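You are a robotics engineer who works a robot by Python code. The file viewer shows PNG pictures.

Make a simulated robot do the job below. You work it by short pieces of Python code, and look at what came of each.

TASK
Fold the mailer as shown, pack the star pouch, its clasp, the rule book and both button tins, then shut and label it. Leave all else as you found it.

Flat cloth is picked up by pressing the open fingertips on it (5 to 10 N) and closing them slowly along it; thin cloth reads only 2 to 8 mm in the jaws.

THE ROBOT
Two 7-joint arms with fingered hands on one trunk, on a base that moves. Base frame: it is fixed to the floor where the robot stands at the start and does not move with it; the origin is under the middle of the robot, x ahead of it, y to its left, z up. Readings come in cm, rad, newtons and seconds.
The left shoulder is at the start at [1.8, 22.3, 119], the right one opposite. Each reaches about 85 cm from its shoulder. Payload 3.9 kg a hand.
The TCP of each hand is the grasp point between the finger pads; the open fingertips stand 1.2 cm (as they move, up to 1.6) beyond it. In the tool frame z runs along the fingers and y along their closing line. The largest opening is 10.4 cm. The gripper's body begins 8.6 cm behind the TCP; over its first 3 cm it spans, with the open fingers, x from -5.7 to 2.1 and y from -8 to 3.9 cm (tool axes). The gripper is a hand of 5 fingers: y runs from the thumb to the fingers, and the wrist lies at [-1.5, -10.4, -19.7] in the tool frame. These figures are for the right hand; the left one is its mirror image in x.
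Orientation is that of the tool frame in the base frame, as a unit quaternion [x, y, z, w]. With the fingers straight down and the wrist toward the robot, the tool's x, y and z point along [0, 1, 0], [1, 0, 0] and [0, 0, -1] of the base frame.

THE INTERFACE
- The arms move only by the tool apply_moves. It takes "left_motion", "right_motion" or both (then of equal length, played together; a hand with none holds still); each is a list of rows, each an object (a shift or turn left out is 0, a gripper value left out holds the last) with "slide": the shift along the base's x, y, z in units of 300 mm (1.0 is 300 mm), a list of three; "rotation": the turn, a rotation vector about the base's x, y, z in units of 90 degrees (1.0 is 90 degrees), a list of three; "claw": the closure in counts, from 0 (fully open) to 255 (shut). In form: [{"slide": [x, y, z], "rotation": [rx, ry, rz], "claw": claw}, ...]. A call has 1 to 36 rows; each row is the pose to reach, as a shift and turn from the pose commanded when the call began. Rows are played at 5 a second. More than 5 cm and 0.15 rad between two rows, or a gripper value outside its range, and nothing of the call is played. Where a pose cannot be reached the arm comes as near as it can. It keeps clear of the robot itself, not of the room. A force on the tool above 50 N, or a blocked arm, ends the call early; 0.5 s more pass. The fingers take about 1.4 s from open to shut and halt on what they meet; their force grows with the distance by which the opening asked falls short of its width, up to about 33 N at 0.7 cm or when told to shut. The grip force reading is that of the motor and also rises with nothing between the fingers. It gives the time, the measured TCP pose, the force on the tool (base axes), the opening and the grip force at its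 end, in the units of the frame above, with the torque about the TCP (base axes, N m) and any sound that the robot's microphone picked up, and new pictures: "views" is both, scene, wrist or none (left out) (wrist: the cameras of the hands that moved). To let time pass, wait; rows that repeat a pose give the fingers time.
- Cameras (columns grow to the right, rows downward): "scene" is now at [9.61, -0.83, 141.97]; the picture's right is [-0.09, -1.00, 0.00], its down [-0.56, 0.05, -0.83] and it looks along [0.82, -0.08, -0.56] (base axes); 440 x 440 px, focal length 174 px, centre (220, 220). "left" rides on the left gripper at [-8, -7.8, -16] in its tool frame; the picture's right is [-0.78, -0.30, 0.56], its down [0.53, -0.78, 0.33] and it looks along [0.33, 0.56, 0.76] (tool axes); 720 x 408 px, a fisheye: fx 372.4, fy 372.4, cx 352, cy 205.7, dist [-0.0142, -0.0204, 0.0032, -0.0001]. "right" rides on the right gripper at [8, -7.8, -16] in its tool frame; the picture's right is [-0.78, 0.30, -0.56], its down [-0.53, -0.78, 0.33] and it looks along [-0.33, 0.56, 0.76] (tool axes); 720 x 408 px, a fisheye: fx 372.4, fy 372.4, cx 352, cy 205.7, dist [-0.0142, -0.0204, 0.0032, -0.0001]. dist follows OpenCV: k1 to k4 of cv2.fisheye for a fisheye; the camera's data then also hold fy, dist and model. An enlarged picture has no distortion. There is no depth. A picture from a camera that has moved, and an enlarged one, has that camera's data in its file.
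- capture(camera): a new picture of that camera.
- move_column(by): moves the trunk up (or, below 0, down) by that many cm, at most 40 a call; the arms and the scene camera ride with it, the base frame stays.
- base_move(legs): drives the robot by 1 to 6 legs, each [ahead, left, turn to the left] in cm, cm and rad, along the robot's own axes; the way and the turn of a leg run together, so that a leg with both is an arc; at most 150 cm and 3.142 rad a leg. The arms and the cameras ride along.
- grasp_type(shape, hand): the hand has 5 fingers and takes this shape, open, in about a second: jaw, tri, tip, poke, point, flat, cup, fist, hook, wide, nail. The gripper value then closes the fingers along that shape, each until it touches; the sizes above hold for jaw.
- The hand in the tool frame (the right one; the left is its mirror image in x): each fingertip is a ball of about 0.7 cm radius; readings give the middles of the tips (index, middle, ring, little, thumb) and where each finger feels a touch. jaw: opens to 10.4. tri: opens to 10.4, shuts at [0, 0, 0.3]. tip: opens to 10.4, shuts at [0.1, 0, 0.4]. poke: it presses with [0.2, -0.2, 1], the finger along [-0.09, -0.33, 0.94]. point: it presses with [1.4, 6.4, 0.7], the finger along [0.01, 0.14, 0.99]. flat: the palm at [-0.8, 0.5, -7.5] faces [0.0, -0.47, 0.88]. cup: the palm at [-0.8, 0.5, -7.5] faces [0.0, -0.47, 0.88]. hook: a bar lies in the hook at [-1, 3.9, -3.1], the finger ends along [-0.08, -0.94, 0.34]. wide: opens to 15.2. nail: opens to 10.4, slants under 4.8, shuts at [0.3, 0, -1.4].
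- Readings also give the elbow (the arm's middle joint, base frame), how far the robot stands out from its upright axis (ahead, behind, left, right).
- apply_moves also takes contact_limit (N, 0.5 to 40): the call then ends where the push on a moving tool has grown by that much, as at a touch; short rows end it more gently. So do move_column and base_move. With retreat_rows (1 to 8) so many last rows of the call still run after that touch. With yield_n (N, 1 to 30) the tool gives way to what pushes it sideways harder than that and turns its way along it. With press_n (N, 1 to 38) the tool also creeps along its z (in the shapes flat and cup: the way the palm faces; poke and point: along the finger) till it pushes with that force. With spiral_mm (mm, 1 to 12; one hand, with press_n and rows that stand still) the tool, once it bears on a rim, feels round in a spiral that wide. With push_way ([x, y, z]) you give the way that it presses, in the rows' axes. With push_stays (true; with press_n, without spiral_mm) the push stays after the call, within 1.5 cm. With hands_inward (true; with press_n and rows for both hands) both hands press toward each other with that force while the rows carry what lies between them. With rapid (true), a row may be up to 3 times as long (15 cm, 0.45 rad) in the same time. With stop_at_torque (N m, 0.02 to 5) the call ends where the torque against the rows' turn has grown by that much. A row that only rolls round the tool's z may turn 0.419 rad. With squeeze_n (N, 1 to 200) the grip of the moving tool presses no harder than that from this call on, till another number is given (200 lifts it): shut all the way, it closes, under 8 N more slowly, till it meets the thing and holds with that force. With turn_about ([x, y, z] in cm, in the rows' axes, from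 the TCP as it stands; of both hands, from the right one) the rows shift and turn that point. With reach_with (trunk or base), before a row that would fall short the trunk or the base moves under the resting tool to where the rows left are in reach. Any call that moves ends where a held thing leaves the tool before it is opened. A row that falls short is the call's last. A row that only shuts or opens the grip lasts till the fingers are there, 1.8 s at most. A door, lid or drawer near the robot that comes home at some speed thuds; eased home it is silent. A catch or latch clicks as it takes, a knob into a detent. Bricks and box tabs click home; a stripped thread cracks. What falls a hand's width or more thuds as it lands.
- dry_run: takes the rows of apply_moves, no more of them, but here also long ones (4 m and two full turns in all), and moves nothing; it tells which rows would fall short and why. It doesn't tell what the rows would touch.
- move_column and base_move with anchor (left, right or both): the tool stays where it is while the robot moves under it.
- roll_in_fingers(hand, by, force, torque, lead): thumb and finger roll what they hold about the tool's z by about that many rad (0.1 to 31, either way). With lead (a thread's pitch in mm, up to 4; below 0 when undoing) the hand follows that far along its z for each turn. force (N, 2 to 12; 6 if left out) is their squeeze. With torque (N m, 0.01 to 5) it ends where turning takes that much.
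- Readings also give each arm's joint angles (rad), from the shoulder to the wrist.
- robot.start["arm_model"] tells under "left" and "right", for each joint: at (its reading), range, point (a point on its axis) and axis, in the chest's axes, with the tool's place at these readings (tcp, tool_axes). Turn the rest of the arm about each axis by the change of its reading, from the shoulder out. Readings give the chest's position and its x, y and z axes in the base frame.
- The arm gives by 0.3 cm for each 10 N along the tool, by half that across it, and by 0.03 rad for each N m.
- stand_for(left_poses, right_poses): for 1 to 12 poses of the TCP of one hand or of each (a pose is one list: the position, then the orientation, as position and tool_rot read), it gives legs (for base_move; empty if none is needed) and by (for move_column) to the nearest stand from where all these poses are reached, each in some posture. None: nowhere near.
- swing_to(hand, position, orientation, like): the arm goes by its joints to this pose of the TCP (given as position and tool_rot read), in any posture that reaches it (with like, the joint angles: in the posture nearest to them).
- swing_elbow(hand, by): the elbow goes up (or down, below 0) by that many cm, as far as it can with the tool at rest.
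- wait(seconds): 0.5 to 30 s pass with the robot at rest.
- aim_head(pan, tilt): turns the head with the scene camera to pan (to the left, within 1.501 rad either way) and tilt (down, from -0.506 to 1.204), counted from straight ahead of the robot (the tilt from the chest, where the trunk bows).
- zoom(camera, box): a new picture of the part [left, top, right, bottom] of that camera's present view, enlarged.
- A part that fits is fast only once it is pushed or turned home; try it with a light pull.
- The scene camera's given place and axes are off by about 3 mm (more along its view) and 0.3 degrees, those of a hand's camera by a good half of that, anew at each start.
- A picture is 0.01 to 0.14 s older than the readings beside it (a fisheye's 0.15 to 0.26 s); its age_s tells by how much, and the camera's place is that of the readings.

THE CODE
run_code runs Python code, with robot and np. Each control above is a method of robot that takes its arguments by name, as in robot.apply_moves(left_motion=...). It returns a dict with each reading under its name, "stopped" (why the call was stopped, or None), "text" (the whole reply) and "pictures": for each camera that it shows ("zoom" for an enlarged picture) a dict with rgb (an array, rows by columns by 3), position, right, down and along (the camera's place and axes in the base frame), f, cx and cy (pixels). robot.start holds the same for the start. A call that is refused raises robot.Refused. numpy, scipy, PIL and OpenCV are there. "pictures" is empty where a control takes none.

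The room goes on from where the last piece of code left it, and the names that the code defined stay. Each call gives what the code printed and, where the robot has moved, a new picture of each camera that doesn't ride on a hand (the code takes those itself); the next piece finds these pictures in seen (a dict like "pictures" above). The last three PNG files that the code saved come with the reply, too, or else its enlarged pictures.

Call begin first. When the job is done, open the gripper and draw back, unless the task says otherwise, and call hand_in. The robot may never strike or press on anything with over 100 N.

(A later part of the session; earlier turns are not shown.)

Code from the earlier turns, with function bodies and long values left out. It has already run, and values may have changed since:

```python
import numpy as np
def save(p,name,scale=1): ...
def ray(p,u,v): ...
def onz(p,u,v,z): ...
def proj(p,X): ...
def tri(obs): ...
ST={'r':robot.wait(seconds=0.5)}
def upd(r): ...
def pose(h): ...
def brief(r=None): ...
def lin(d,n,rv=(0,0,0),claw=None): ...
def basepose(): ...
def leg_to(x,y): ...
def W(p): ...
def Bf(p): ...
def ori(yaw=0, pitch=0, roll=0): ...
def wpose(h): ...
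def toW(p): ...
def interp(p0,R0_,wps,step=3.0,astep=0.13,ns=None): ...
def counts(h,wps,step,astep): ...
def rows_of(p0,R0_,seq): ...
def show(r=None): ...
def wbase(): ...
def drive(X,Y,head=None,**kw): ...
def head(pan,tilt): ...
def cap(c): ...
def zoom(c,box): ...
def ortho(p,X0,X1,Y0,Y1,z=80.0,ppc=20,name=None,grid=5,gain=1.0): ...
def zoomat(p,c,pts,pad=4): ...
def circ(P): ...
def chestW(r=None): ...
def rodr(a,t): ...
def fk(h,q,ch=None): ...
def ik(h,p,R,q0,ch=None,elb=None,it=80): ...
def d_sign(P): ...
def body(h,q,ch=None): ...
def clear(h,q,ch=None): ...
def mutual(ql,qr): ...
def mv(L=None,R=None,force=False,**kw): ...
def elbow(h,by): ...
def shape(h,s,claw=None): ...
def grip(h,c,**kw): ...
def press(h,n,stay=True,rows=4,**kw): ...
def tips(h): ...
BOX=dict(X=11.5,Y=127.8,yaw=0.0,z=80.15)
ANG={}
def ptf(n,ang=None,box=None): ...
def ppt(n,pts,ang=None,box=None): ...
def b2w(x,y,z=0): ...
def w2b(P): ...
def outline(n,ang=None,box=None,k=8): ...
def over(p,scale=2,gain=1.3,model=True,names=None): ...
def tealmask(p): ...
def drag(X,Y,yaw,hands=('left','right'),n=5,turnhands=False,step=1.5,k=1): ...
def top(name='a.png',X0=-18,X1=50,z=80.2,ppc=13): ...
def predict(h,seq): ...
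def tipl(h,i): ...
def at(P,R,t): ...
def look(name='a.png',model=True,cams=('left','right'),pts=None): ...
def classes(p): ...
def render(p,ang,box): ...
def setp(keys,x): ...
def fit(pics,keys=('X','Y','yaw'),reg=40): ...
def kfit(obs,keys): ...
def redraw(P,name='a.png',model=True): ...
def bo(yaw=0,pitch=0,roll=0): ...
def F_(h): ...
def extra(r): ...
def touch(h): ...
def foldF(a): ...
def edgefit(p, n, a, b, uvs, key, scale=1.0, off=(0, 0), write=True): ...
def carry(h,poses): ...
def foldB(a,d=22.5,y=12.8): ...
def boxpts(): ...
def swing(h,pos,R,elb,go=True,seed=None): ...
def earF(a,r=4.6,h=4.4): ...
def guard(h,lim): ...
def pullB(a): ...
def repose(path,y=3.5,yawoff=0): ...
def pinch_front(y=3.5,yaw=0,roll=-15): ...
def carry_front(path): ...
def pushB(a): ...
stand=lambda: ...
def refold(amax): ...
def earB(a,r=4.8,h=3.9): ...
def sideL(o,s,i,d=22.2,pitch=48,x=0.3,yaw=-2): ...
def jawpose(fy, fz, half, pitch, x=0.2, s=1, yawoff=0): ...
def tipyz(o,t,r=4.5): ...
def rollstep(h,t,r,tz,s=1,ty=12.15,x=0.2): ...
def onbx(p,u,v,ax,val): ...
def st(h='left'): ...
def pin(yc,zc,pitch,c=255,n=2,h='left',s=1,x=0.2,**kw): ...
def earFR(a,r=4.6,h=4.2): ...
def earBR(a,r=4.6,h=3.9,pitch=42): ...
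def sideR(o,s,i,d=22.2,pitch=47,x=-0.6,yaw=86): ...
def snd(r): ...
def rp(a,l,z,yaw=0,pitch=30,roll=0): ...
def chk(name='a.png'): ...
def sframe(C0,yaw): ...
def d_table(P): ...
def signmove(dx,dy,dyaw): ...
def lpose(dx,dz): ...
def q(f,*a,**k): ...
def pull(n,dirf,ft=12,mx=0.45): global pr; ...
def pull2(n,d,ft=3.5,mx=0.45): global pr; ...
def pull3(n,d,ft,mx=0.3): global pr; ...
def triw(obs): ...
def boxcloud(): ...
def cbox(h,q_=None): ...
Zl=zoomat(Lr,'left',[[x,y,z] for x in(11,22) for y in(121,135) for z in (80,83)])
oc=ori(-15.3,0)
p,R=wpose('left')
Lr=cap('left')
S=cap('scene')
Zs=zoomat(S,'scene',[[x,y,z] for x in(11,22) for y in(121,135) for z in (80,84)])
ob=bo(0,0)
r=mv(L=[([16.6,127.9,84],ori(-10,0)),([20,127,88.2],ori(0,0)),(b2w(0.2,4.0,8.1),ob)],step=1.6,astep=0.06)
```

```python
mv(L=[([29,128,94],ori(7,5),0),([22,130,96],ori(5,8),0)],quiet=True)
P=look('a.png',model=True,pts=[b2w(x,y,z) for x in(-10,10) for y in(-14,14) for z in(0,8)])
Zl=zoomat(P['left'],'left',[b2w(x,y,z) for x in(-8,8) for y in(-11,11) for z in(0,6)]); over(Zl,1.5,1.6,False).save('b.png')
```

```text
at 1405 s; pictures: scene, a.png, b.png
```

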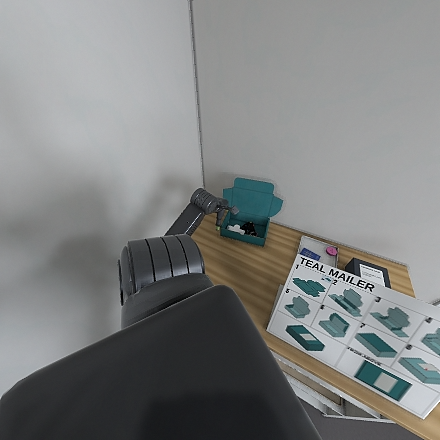

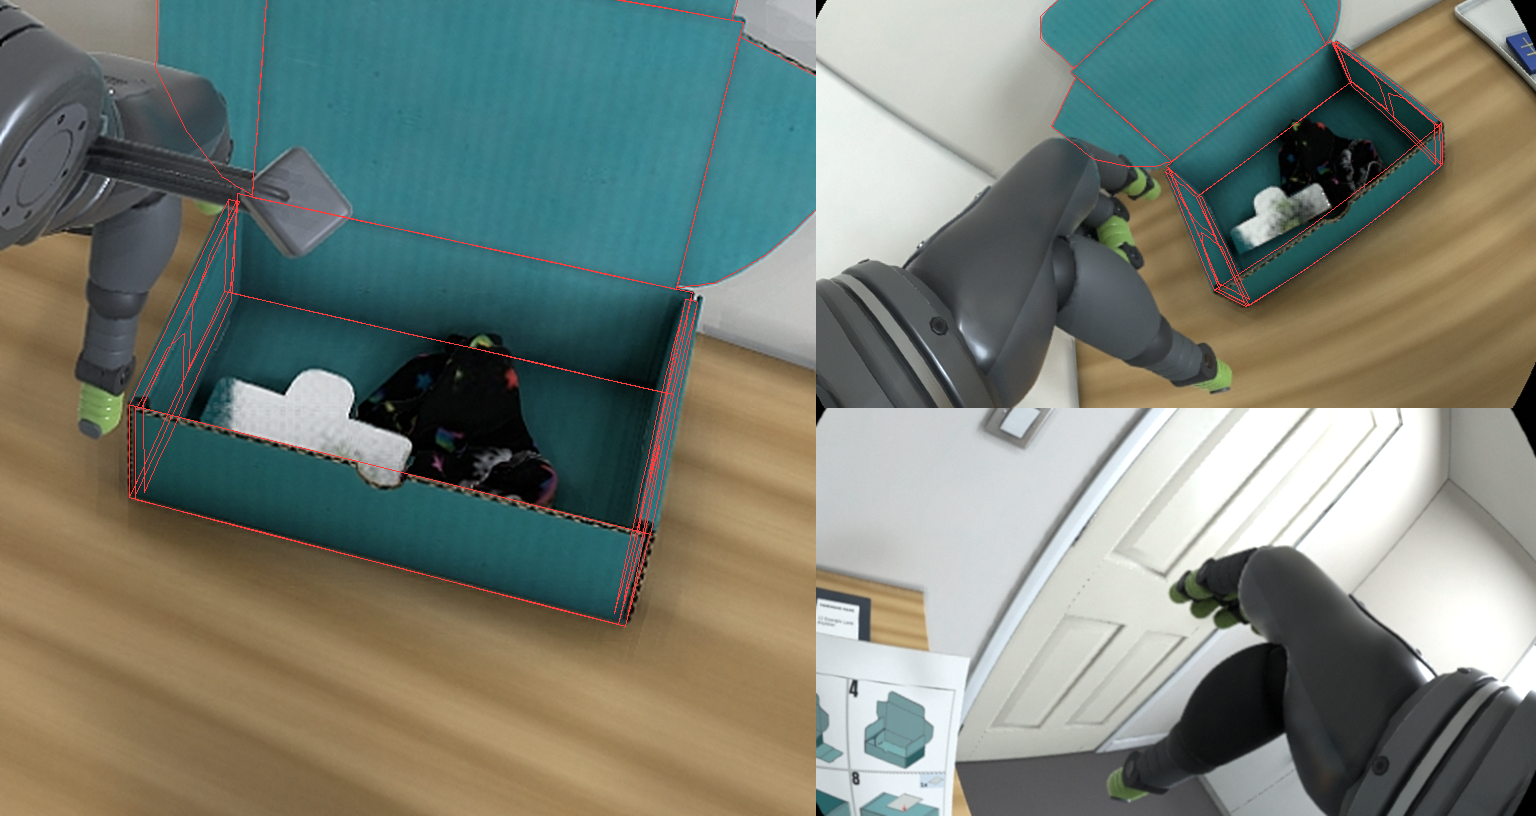

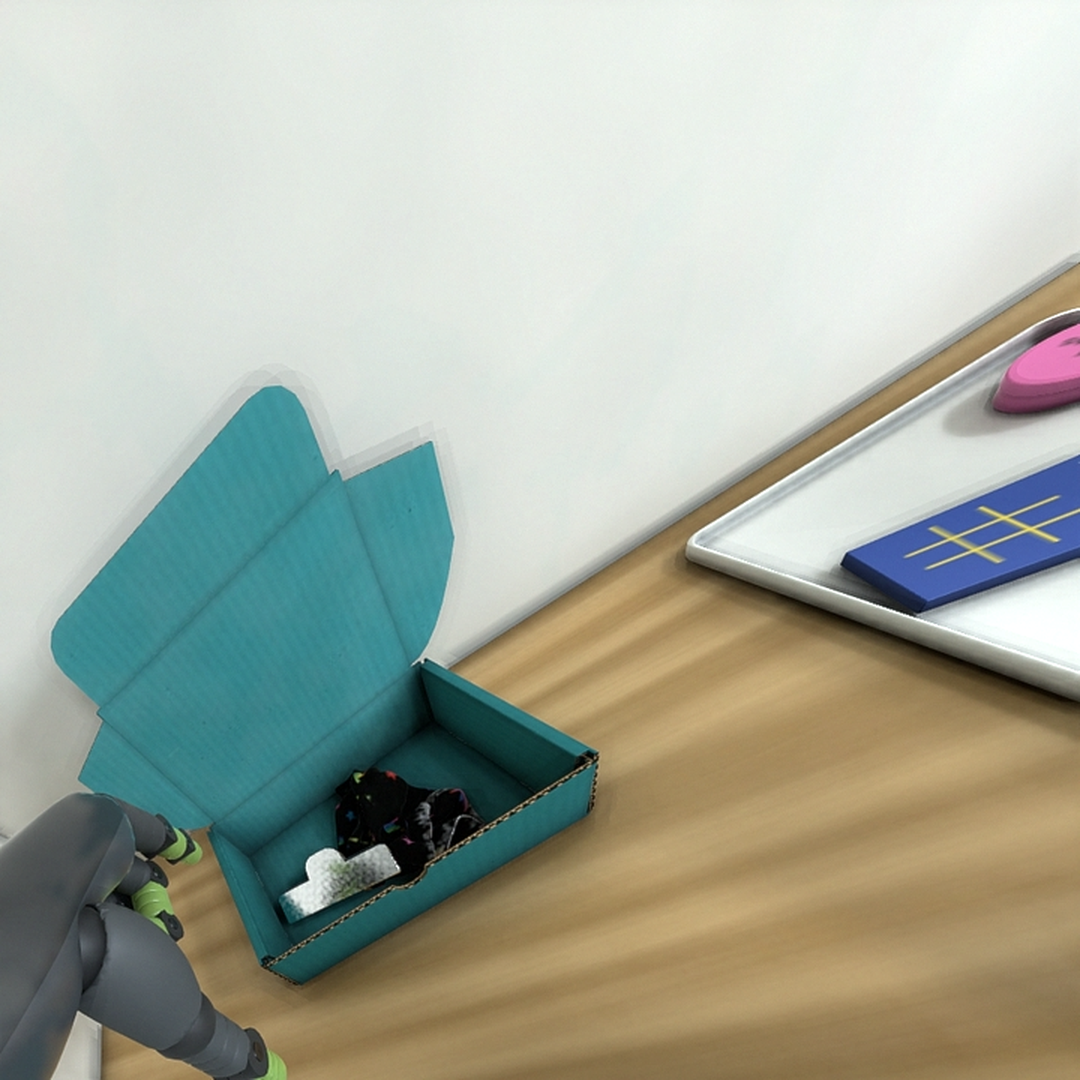

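```python
shape('left','jaw',40)
ok=ori(-13,3)
w=[([22,112,100],ori(-15,8)),([30,94,96],ok),([32.6,88.5,88],ok)]
mv(L=w+[([32.6,88.5,81.4],ok)],dry=True)
for wp in w:
    mv(L=[wp],quiet=True); print(clear('left',ST['r']['left_joint angles']),cbox('left'),np.round(W(np.array(ST['r']['left_elbow'],float))))
Lr=cap('left'); over(Lr,2,1.3,False).save('a.png')
Zl=zoomat(Lr,'left',[[x,y,81] for x in(22,44) for y in(78,95)])
ortho(Zl,18,46,74,98,z=81.1,ppc=36,name='b.png',grid=2,gain=1.1); print(Zl['position'])
```

```text
left gap 8.83 g 0.1
pred left (-0.1, 'fore-sign') err 0.0 elb [ -2. 112. 102.] [ 0.62  0.25 -0.28  1.   -0.01 -0.97  0.6 ]
mutual (31.6, 'Lupper-Rupper')
every row is in reach
left fingertips at the last pose, as now bent (base frame): [[94.3, -5.5, 81.3], [96.0, -5.4, 81.3], [97.6, -5.2, 81.7], [99.2, -4.9, 83.3], [93.7, 4.5, 80.7]]
(9.2, 'cam-sign') (18.8, 'hand') [ -9. 132. 101.]
(3.8, 'fore-sign') (16.1, 'hand') [ -1. 117. 102.]
pred left (-0.1, 'fore-sign') err 0.0 elb [ -1. 112. 103.] [ 0.64  0.27 -0.24  1.2   0.02 -1.17  0.55]
Traceback (most recent call last):
  File "code209", line 6, in <module>
    mv(L=[wp],quiet=True); print(clear('left',ST['r']['left_joint angles']),cbox('left'),np.round(W(np.array(ST['r']['left_elbow'],float))))
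    ~~^^^^^^^^^^^^^^^^^^^
  File "code22", line 40, in mv
    if not ok and not force and not kw.get('dry'): raise RuntimeError('clearance')
                                                   ^^^^^^^^^^^^^^^^^^^^^^^^^^^^^^^
RuntimeError: clearance
at 1413 s; pictures: scene
```

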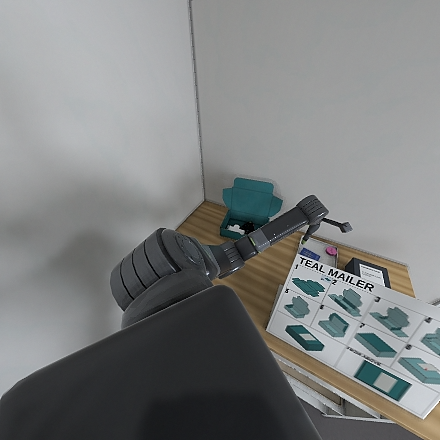

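```python
elbow('left',12)
mv(L=[([32.6,88.5,88],ok)],quiet=True); print(clear('left',ST['r']['left_joint angles']),cbox('left'),np.round(W(np.array(ST['r']['left_elbow'],float))))
Lr=cap('left'); over(Lr,2,1.3,False).save('a.png')
Zl=zoomat(Lr,'left',[[x,y,81] for x in(22,44) for y in(78,95)])
ortho(Zl,18,46,74,98,z=81.1,ppc=36,name='b.png',grid=2,gain=1.1); print(Zl['position'])
```

```text
L [30.03 94.27 95.73] ypr [-13.   3.  -0.] F [0.2 0.2 0.6] gap 8.84 g 0.1 elb [  6. 126. 114.]
R [ -5.    53.37 119.86] ypr [-36.  33.  -0.] F [-0.3 -0.9 -0.8] gap 10.12 g 0.0 elb [-37.  59. 105.]
(8.1, 'fore-sign') [0.902, 0.864, -0.97, 1.597, 0.562, -1.253, 1.059]
(4.0, 'fore-sign') (17.8, 'hand') [  6. 118. 111.]
[ 22.5   82.5  103.72]
at 1416 s; pictures: scene, a.png, b.png
```

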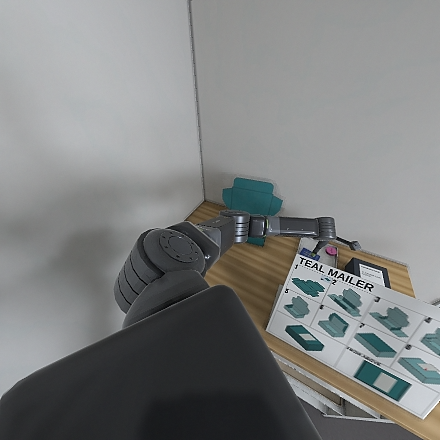

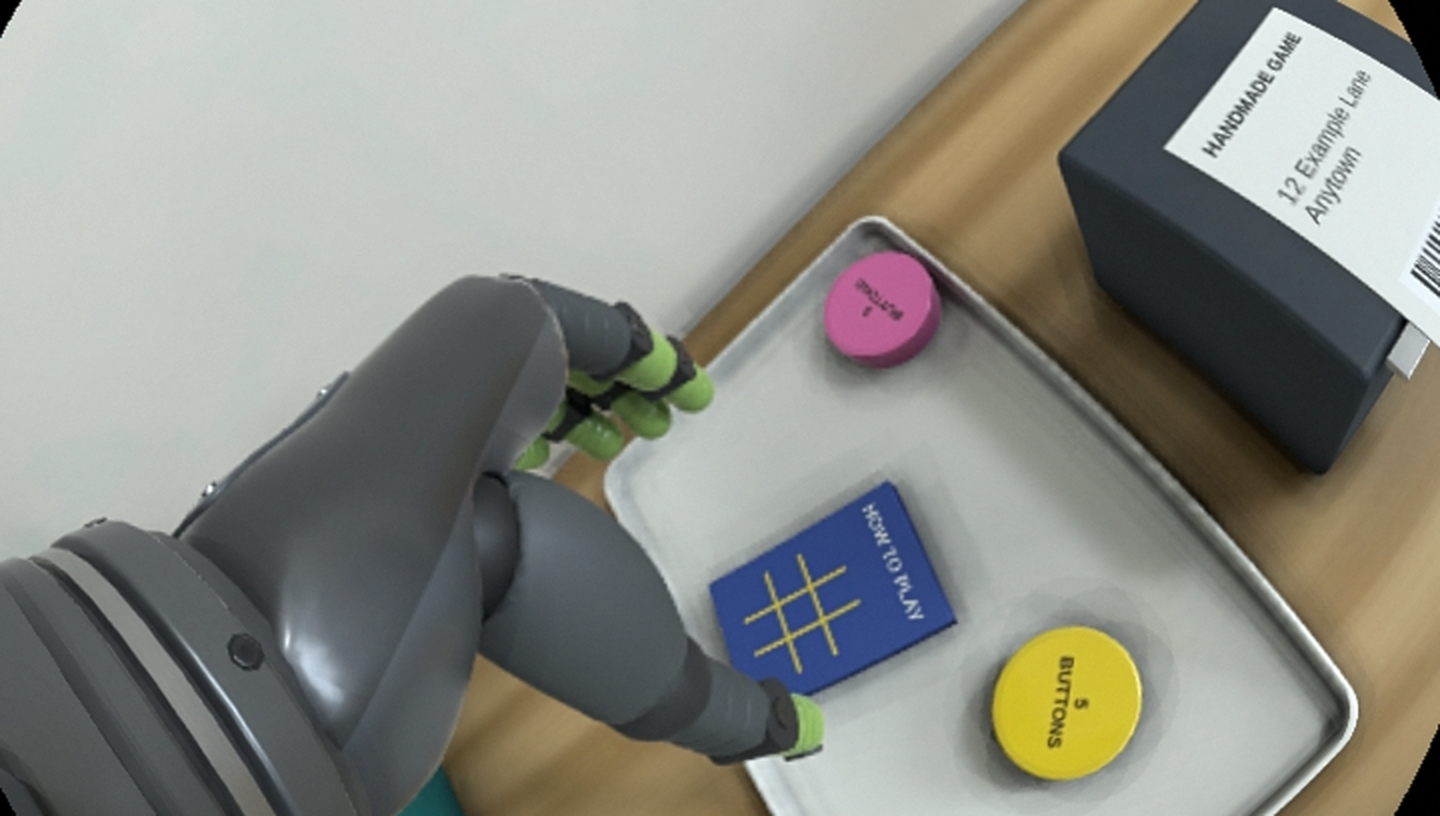

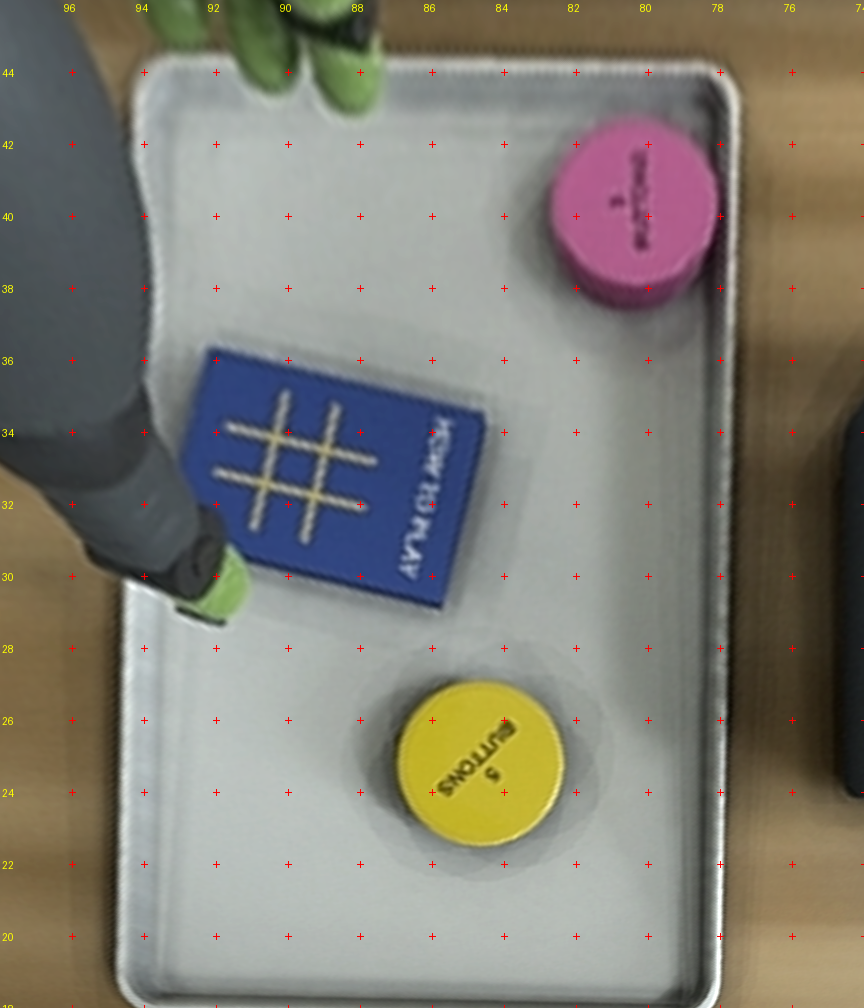

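```python
ok=ori(-13,0)
mv(L=[([32.8,88.5,84],ok,75)],step=1.5,quiet=True); print(ST['r']['left_finger_gap'],clear('left',ST['r']['left_joint angles']))
mv(L=[([32.8,88.5,81.2],ok)],step=0.7,contact_limit=2.5,quiet=True); print(np.round(tips('left'),1),clear('left',ST['r']['left_joint angles']))
r=upd(robot.apply_moves(left_motion=[{}]*3,press_n=2))
r=upd(robot.apply_moves(left_motion=[{'claw':150}]*2,squeeze_n=8)); show(r); print(touch('left'),np.round(tips('left'),1))
p,R=wpose('left')
mv(L=[(p+[0,0,1.5],R)],step=0.8,quiet=True)
for i in range(2):
    r=upd(robot.wait(seconds=1.5)); print(touch('left'),r['left_finger_gap'],r['left_gripper_force'],F_('left'))
Lr=cap('left'); over(Lr,2,1.3,False).save('a.png')
```

```text
7.54 (3.5, 'fore-sign')
  > stopped in row 4 (left hand): the force on the tool changed by as much as was asked; the commanded pose now lies on the row's line, as far along as the tool got
[[37.1 86.8 81.1]
 [37.3 88.6 81.1]
 [37.9 90.1 81.5]
 [38.2 91.5 82.8]
 [28.7 89.5 81.3]] (3.4, 'fore-sign')
L [33.01 88.49 81.48] ypr [-13.   0.  -0.] F [-0.1 -0.5  3.1] gap 5.09 g 7.9 elb [  5. 116. 109.]
R [ -5.02  53.32 119.86] ypr [-36.  33.  -0.] F [0.5 0.4 0.1] gap 10.12 g 0.0 elb [-37.  59. 105.]
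['left_touch: [[-0.7, 2.89, 0.64], [1.05, 2.48, 0.37], [2.7, 2.5, 0.39], -, [-0.09, -3.11, 0.54]]'] [[35.9 87.1 81.1]
 [36.3 88.8 81.1]
 [36.4 90.5 81.4]
 [36.8 92.1 82.7]
 [29.6 89.2 81.2]]
['left_touch: [[-0.63, 2.61, 0.39], [1.1, 2.55, 0.51], [2.74, 2.48, 0.52], -, [0.03, -2.88, 0.39]]'] 4.81 7.5 [-0.4 -0.7 -0.1]
['left_touch: [[-0.57, 2.62, 0.32], [1.09, 2.59, 0.54], [2.72, 2.61, 0.61], -, [0.0, -2.87, 0.42]]'] 4.81 7.4 [ 0.7  0.5 -0.6]
at 1425 s; pictures: scene, a.png
```

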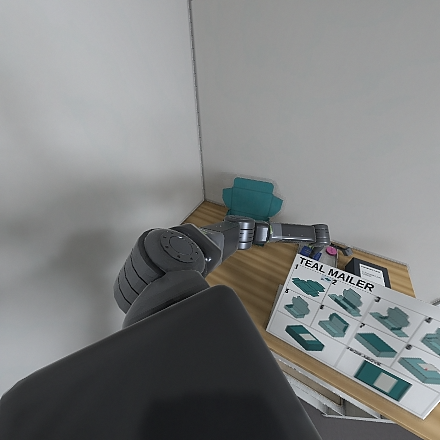

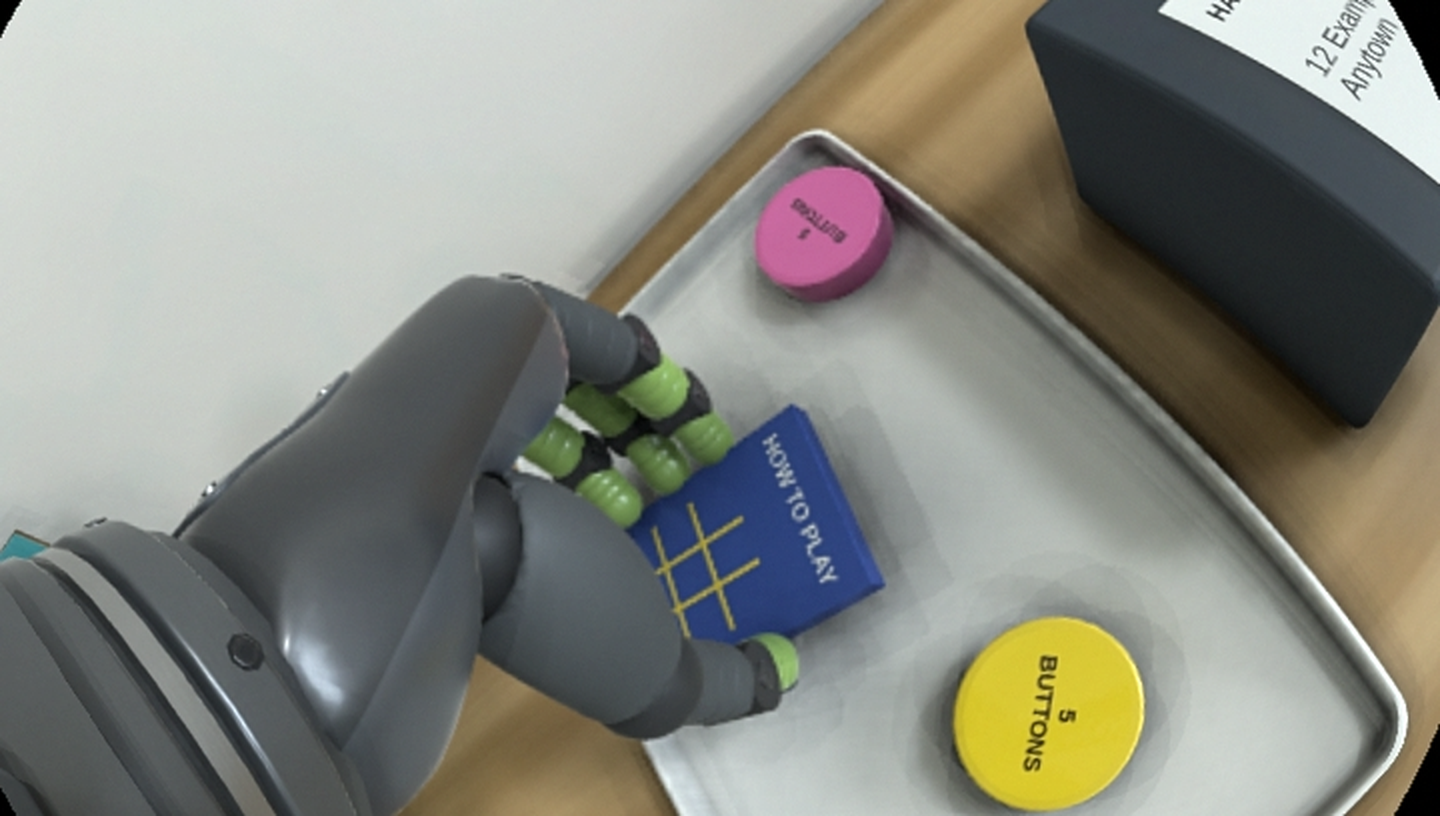

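```python
ob=bo(0,3)
r=mv(L=[([32.8,89,85],ori(-12,0)),([32.5,102,89.3],ori(-3,1)),(b2w(0.8,-2.0,9.2),ob)],step=1.5,astep=0.06); print(touch('left'))
assert not r['stopped'] and ST['r']['left_finger_gap']>4
mv(L=[(b2w(0.8,-2.0,2.6),ob)],step=0.7,contact_limit=2.5); print(w2b(wpose('left')[0]),touch('left'))
P=look('a.png',model=False,pts=[b2w(x,y,z) for x in(-10,10) for y in(-14,14) for z in(0,8)])
```

```text
L [ 34.88 120.58  89.68] ypr [8. 3. 0.] F [ 0.5 -0.2 -0.1] gap 4.83 g 7.9 elb [  1. 138. 119.]
R [ -4.95  53.27 119.91] ypr [-36.  33.   0.] F [-0.1  0.7 -0.4] gap 10.12 g 0.1 elb [-37.  59. 105.]
['left_touch: [[-0.58, 2.66, 0.34], [1.15, 2.48, 0.57], [3.0, 2.46, 0.83], -, [-0.13, -2.89, 0.35]]']
L [ 35.34 120.62  83.04] ypr [ 9.  3. -0.] F [-0.1 -0.5  0.4] gap 4.12 g 0.0 elb [  1. 137. 115.]
R [ -4.94  53.27 119.91] ypr [-36.  33.   0.] F [-0.2 -0.2 -0.7] gap 10.12 g 0.0 elb [-37.  59. 105.]
  > stopped in row 10 (left hand): the held thing left the tool; the commanded pose is now the measured one
[ 1.01 -2.    2.89] []
at 1435 s; pictures: scene, a.png
```

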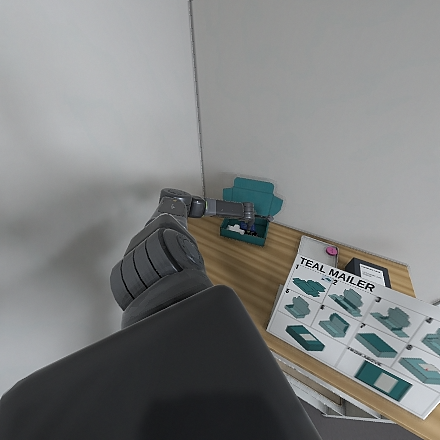

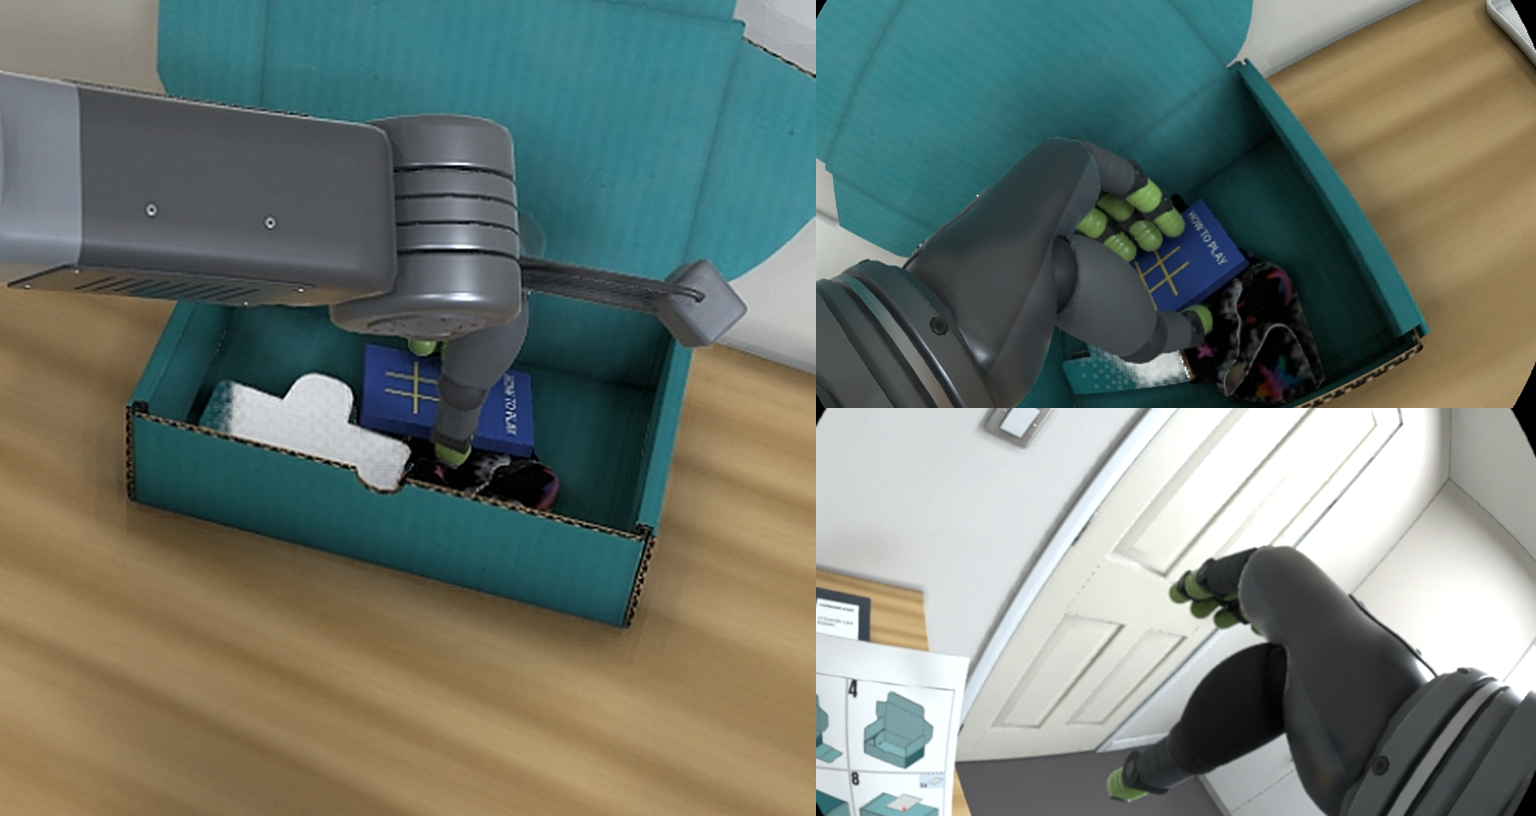

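```python
p,R=wpose('left')
mv(L=[(p+[-0.5,0,8],R)],step=2,quiet=True)
mv(L=[([28,112,95],ori(-25,3))],quiet=True)
shape('left','tri',70)
ot=ori(-75,0)
w=[([26,96,94],ori(-60,0)),([24.7,84.6,87],ot)]
mv(L=w+[([24.7,84.6,81.5],ot)],dry=True)
for wp in w:
    mv(L=[wp],quiet=True); print(clear('left',ST['r']['left_joint angles']),cbox('left'),np.round(W(np.array(ST['r']['left_elbow'],float))))
print(ST['r']['left_fingertips'],ST['r']['left_finger_gap'])
Lr=cap('left'); over(Lr,2,1.3,False).save('a.png')
ortho(Lr,18,46,74,98,z=81.7,ppc=30,name='b.png',grid=2,gain=1.1)
```

```text
left gap 7.6 g 0.1
pred left (4.3, 'cam-sign') err 0.0 elb [  5. 118. 109.] [ 0.84  0.57 -1.    1.02  1.31 -0.77 -0.52]
mutual (31.6, 'Lupper-Rupper')
every row is in reach
left fingertips at the last pose, as now bent (base frame): [[83.8, 3.7, 81.0], [84.7, 2.3, 81.0], [89.9, 4.0, 86.9], [90.6, 3.2, 87.6], [91.7, 8.3, 81.1]]
(5.0, 'cam-sign') (17.0, 'hand') [  5. 131. 115.]
(5.0, 'cam-sign') (19.9, 'fore') [  6. 120. 111.]
[[-0.77, 4.5, 0.32], [0.92, 4.53, 0.44], [2.5, -0.72, -5.46], [3.55, -0.8, -6.23], [-0.03, -4.59, 0.3]] 7.65
at 1444 s; pictures: scene, a.png, b.png
```

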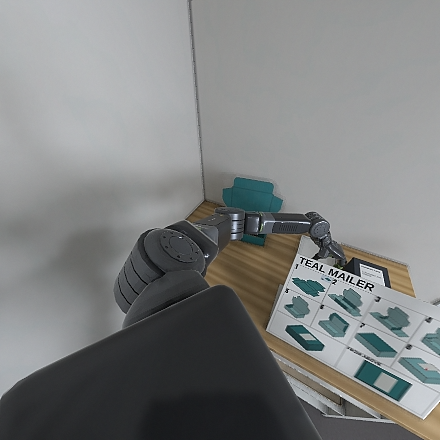

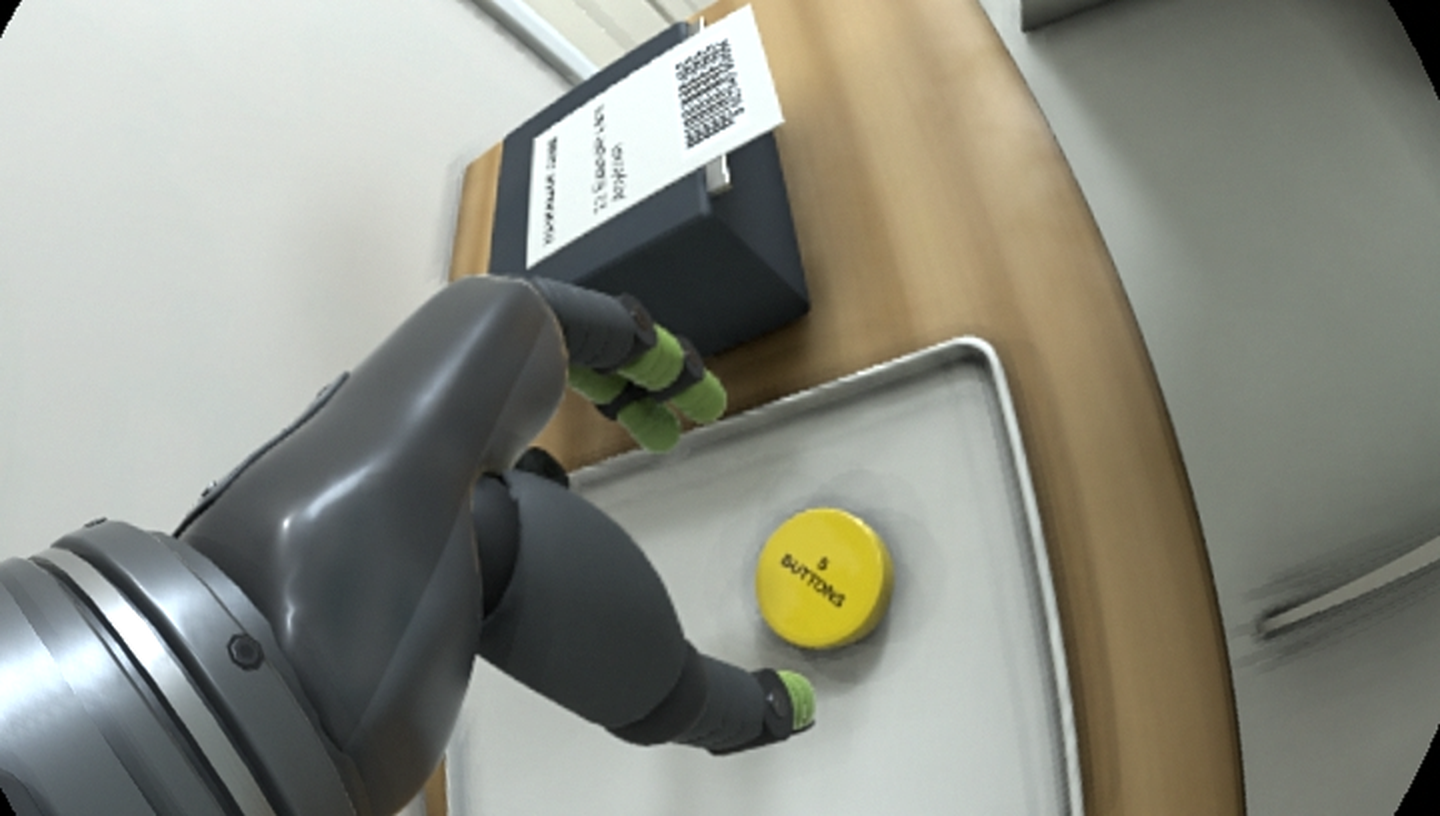

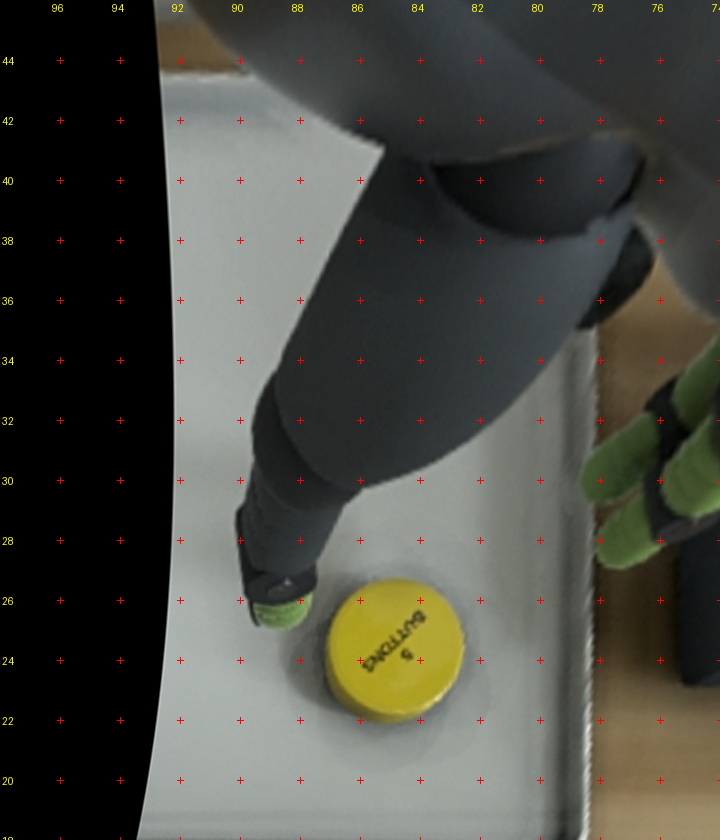

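```python
def pick(P_,o,c0,c1,sq):
    mv(L=[([P_[0],P_[1],84],o,c0)],step=1.5,quiet=True)
    mv(L=[(P_,o)],step=0.7,contact_limit=2.5,quiet=True); print(np.round(tips('left')[[0,1,4]],1).tolist(),clear('left',ST['r']['left_joint angles']))
    r=upd(robot.apply_moves(left_motion=[{'claw':c1}]*2,squeeze_n=sq)); print(touch('left'),r['left_finger_gap'],F_('left'))
    p,R=wpose('left')
    mv(L=[(p+[0,0,1.5],R)],step=0.8,quiet=True)
    for i in range(2):
        r=upd(robot.wait(seconds=1.0)); print(touch('left'),r['left_finger_gap'],r['left_gripper_force'],F_('left'))
pick(np.array([24.6,84.7,81.5]),ot,100,190,10)
assert ST['r']['left_finger_gap']>3.5
ob=bo(0,14)
r=mv(L=[([25,86,86],ot),([27,100,90],ori(-45,3)),([30,118,90.5],ori(-10,8)),(b2w(1.5,4.2,9.5),ob)],step=1.8,astep=0.08); print(touch('left'))
assert not r['stopped']
P=look('a.png',model=False,pts=[b2w(x,y,z) for x in(-10,10) for y in(-14,14) for z in(0,8)])
```

```text
> stopped in row 4 (left hand): the force on the tool changed by as much as was asked; the commanded pose now lies on the row's line, as far along as the tool got
[[24.7, 80.7, 81.0], [26.4, 81.2, 81.2], [23.6, 88.5, 81.2]] (5.5, 'fore-sign')
['left_touch: [[-0.96, 2.15, 0.56], [0.66, 1.95, 0.37], -, -, [-0.02, -2.29, 0.38]]'] 3.79 [1.2 0.1 1.3]
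['left_touch: [[-0.66, 2.09, 0.37], [0.66, 1.96, 0.37], -, -, [-0.03, -2.39, 0.4]]'] 3.76 9.7 [-0.2 -0.2 -0.5]
['left_touch: [[-0.7, 2.17, 0.41], [0.65, 1.98, 0.36], -, -, [0.02, -2.31, 0.44]]'] 3.76 10.2 [-0.1  0.7 -0.9]
L [ 34.91 126.8   89.83] ypr [ 9. 14. -0.] F [ 0.4 -0.1 -1. ] gap 3.72 g 10.4 elb [ -2. 142. 121.]
R [ -4.87  53.3  119.9 ] ypr [-36.  33.  -0.] F [0.  0.1 1.2] gap 10.12 g 0.1 elb [-37.  59. 105.]
['left_touch: [[-0.79, 2.14, 0.48], [0.67, 1.95, 0.44], -, -, [-0.03, -2.36, 0.35]]']
at 1457 s; pictures: scene, a.png
```

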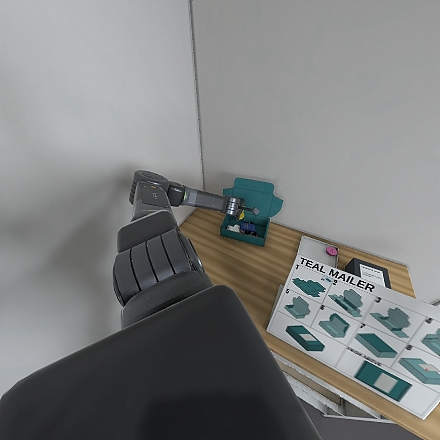

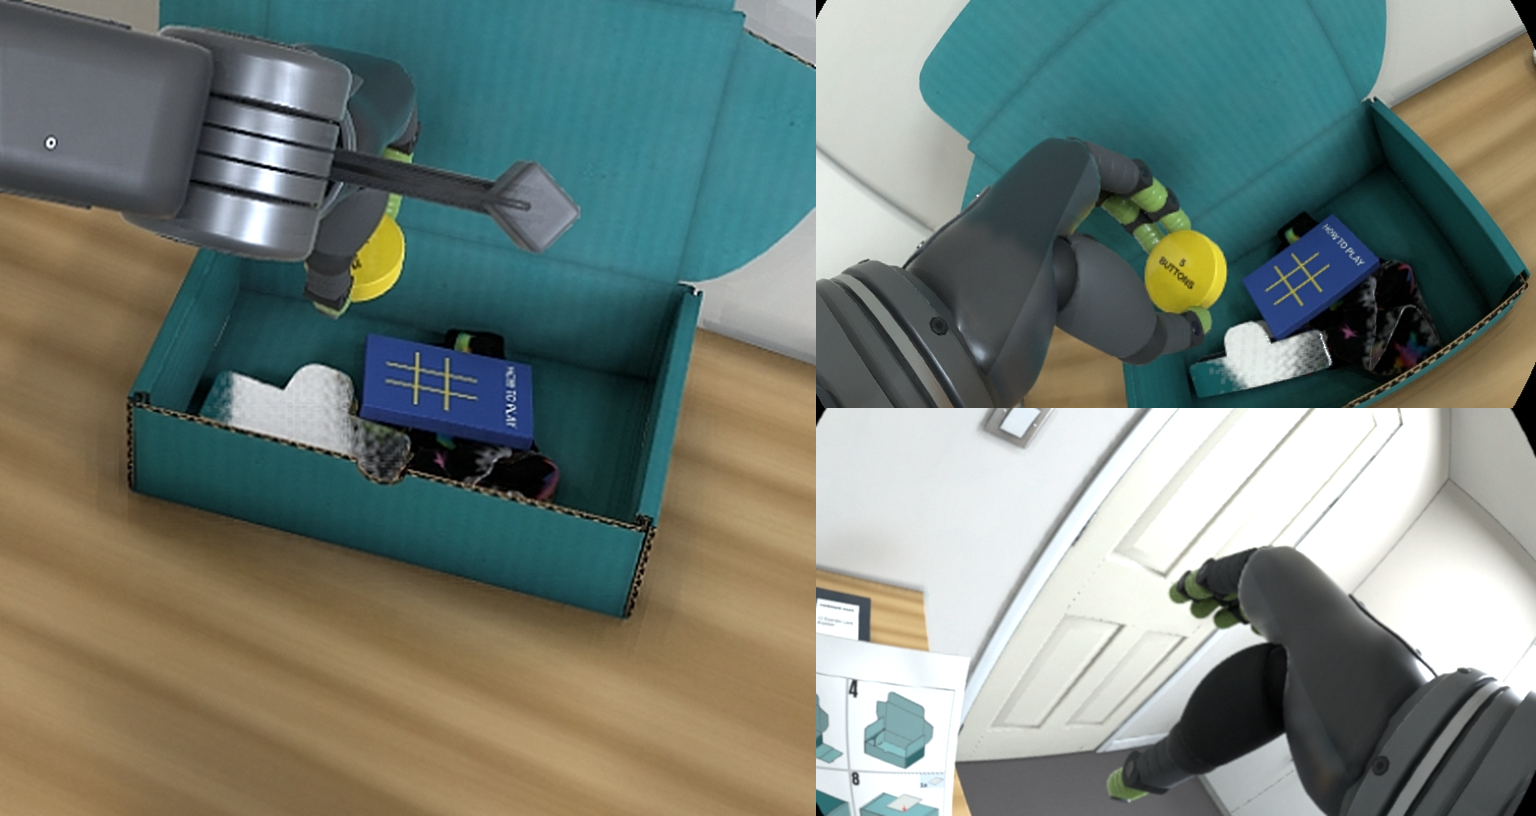

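```python
elbow('left',-8)
ob=bo(-45,8)
mv(L=[(b2w(2.8,5.5,9),ob)],step=1.5,astep=0.08,quiet=True); print(cbox('left'),touch('left'))
mv(L=[(b2w(3.1,5.5,4),ob),(b2w(3.2,5.5,1.3),ob)],step=0.7,contact_limit=2.5); print(w2b(wpose('left')[0]),touch('left'))
P=look('a.png',model=False,pts=[b2w(x,y,z) for x in(-10,10) for y in(-14,14) for z in(0,8)])
```

```text
L [ 34.79 126.9   89.69] ypr [ 9. 14. -0.] F [ 0.   0.3 -0.4] gap 3.62 g 10.3 elb [ -5. 142. 114.]
R [ -4.9   53.3  119.92] ypr [-36.  33.  -0.] F [-0.1 -0.3 -0.3] gap 10.12 g 0.1 elb [-37.  59. 105.]
(7.9, 'upper-lwall') [-0.171, 1.169, -0.054, 1.566, 0.318, -0.827, 1.213]
(1.1, 'hand') ['left_touch: [[-0.84, 2.12, 0.41], [0.78, 1.86, 0.34], -, -, [0.04, -2.38, 0.32]]']
L [ 36.46 128.22  81.92] ypr [-37.   8.  -0.] F [ 0.9  0.2 -0.5] gap 3.63 g 10.4 elb [ -1. 137. 112.]
R [ -4.85  53.31 119.91] ypr [-36.  33.  -0.] F [-0.8 -0.1  0.3] gap 10.12 g 0.0 elb [-37.  59. 105.]
  > stopped in row 12 (left hand): the force on the tool changed by as much as was asked; the commanded pose now lies on the row's line, as far along as the tool got
[3.25 5.35 1.77] ['left_touch: [[-0.82, 2.1, 0.38], [0.69, 1.95, 0.35], -, -, [-0.02, -2.4, 0.42]]']
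at 1465 s; pictures: scene, a.png
```

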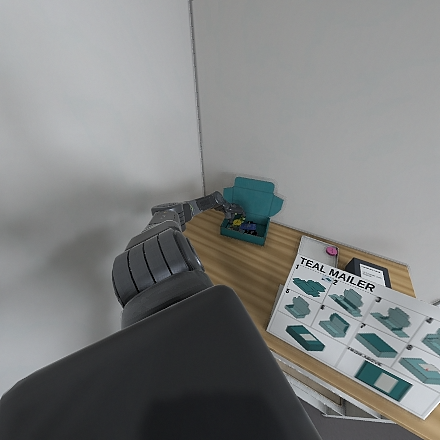

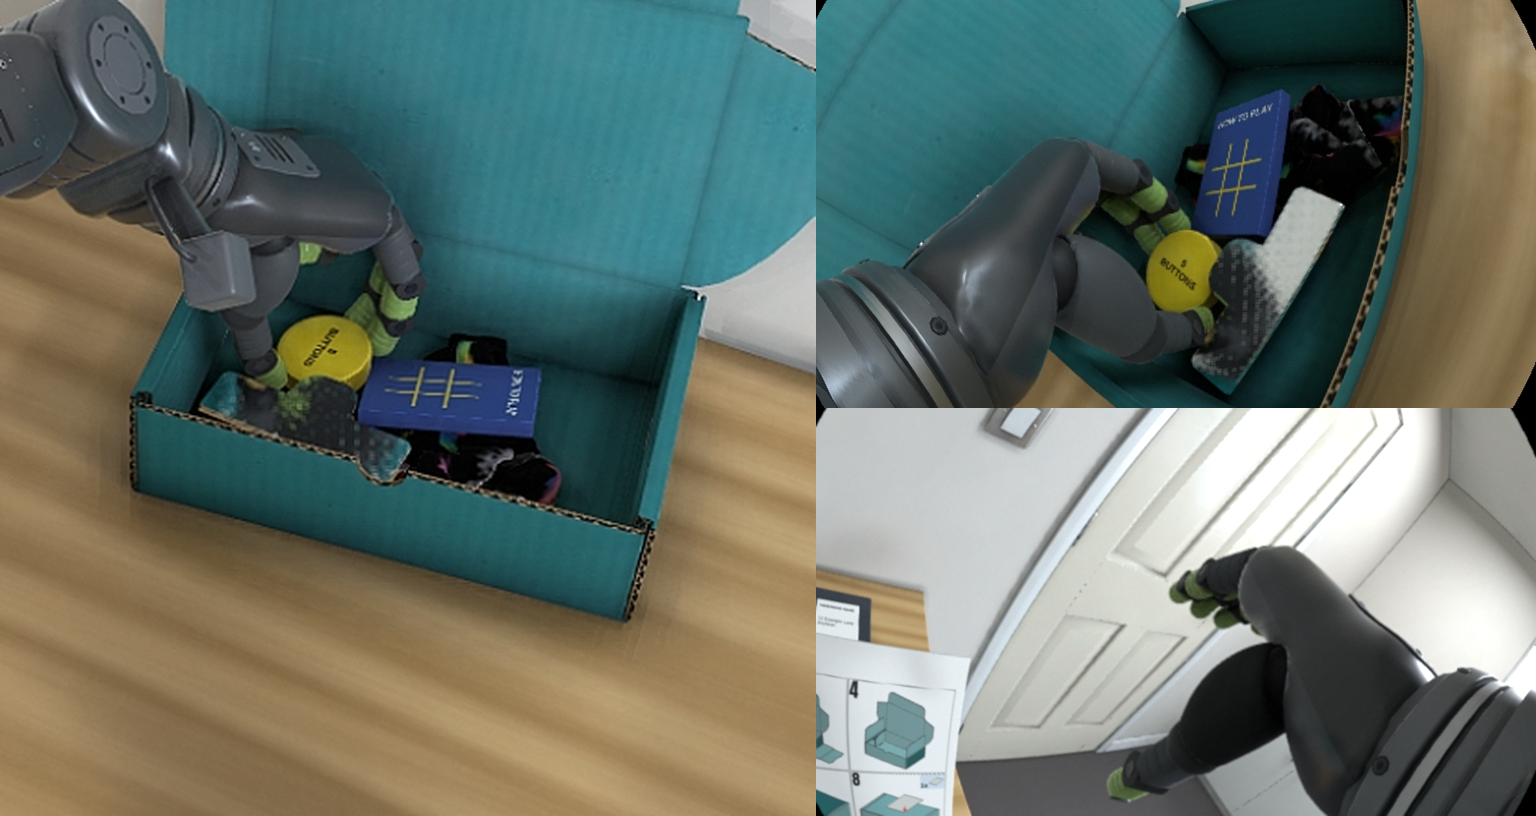

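```python
show()
print(BOX,ANG)
```

```text
L [ 36.46 128.22  81.92] ypr [-37.   8.  -0.] F [ 0.9  0.2 -0.5] gap 3.63 g 10.4 elb [ -1. 137. 112.]
R [ -4.85  53.31 119.91] ypr [-36.  33.  -0.] F [-0.8 -0.1  0.3] gap 10.12 g 0.0 elb [-37.  59. 105.]
  > stopped in row 12 (left hand): the force on the tool changed by as much as was asked; the commanded pose now lies on the row's line, as far along as the tool got
{'X': 34.05047307075896, 'Y': 122.44125650574054, 'yaw': 8.591270327490264, 'z': 80.15} {'F': 90, 'B': 84.99953619162957, 'lid': 2.1556877881139593, 'wL': 0, 'eFL': 90, 'eBL': 90, 'oL': 90, 'sL': 90, 'iL': 90, 'eFR': 90, 'eBR': 90, 'oR': 90, 'sR': 90, 'iR': 90}
at 1465 s; pictures: none, as the robot has not moved
```

```python
p,R=wpose('left')
for c in (170,155,140):
    grip('left',c); print(touch('left'),F_('left'))
mv(L=[(p+[0,0,3],R)],step=0.6,contact_limit=4,quiet=True); print(touch('left'),F_('left'))
mv(L=[(p+[0,0,9],R),(p+[-5,0,17],R)],step=1.5,contact_limit=5,quiet=True); show()
P=look(model=False)
```

```text
left gap 3.63 g 6.4
['left_touch: [[-0.83, 2.08, 0.44], [0.74, 1.91, 0.51], -, -, [-0.01, -2.44, 0.42]]'] [0.2 0.2 0.3]
left gap 4.09 g 0.0
['left_touch: [-, -, -, -, [-0.13, -2.58, 0.44]]'] [ 0.2  0.2 -0.1]
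left gap 4.72 g 0.0
['left_touch: [-, [1.4, 5.9, -3.29], -, -, -]'] [-0.6 -0.6 -0.2]
[] [-1.2  0.  -0.2]
L [ 31.67 128.16  99.22] ypr [-36.   8.  -0.] F [-0.2 -0.   0.1] gap 4.71 g 0.0 elb [ -3. 143. 133.]
R [ -4.91  53.29 119.91] ypr [-36.  33.  -0.] F [-0.8 -0.1 -0.9] gap 10.12 g 0.2 elb [-37.  60. 105.]
at 1476 s; pictures: scene, a.png
```

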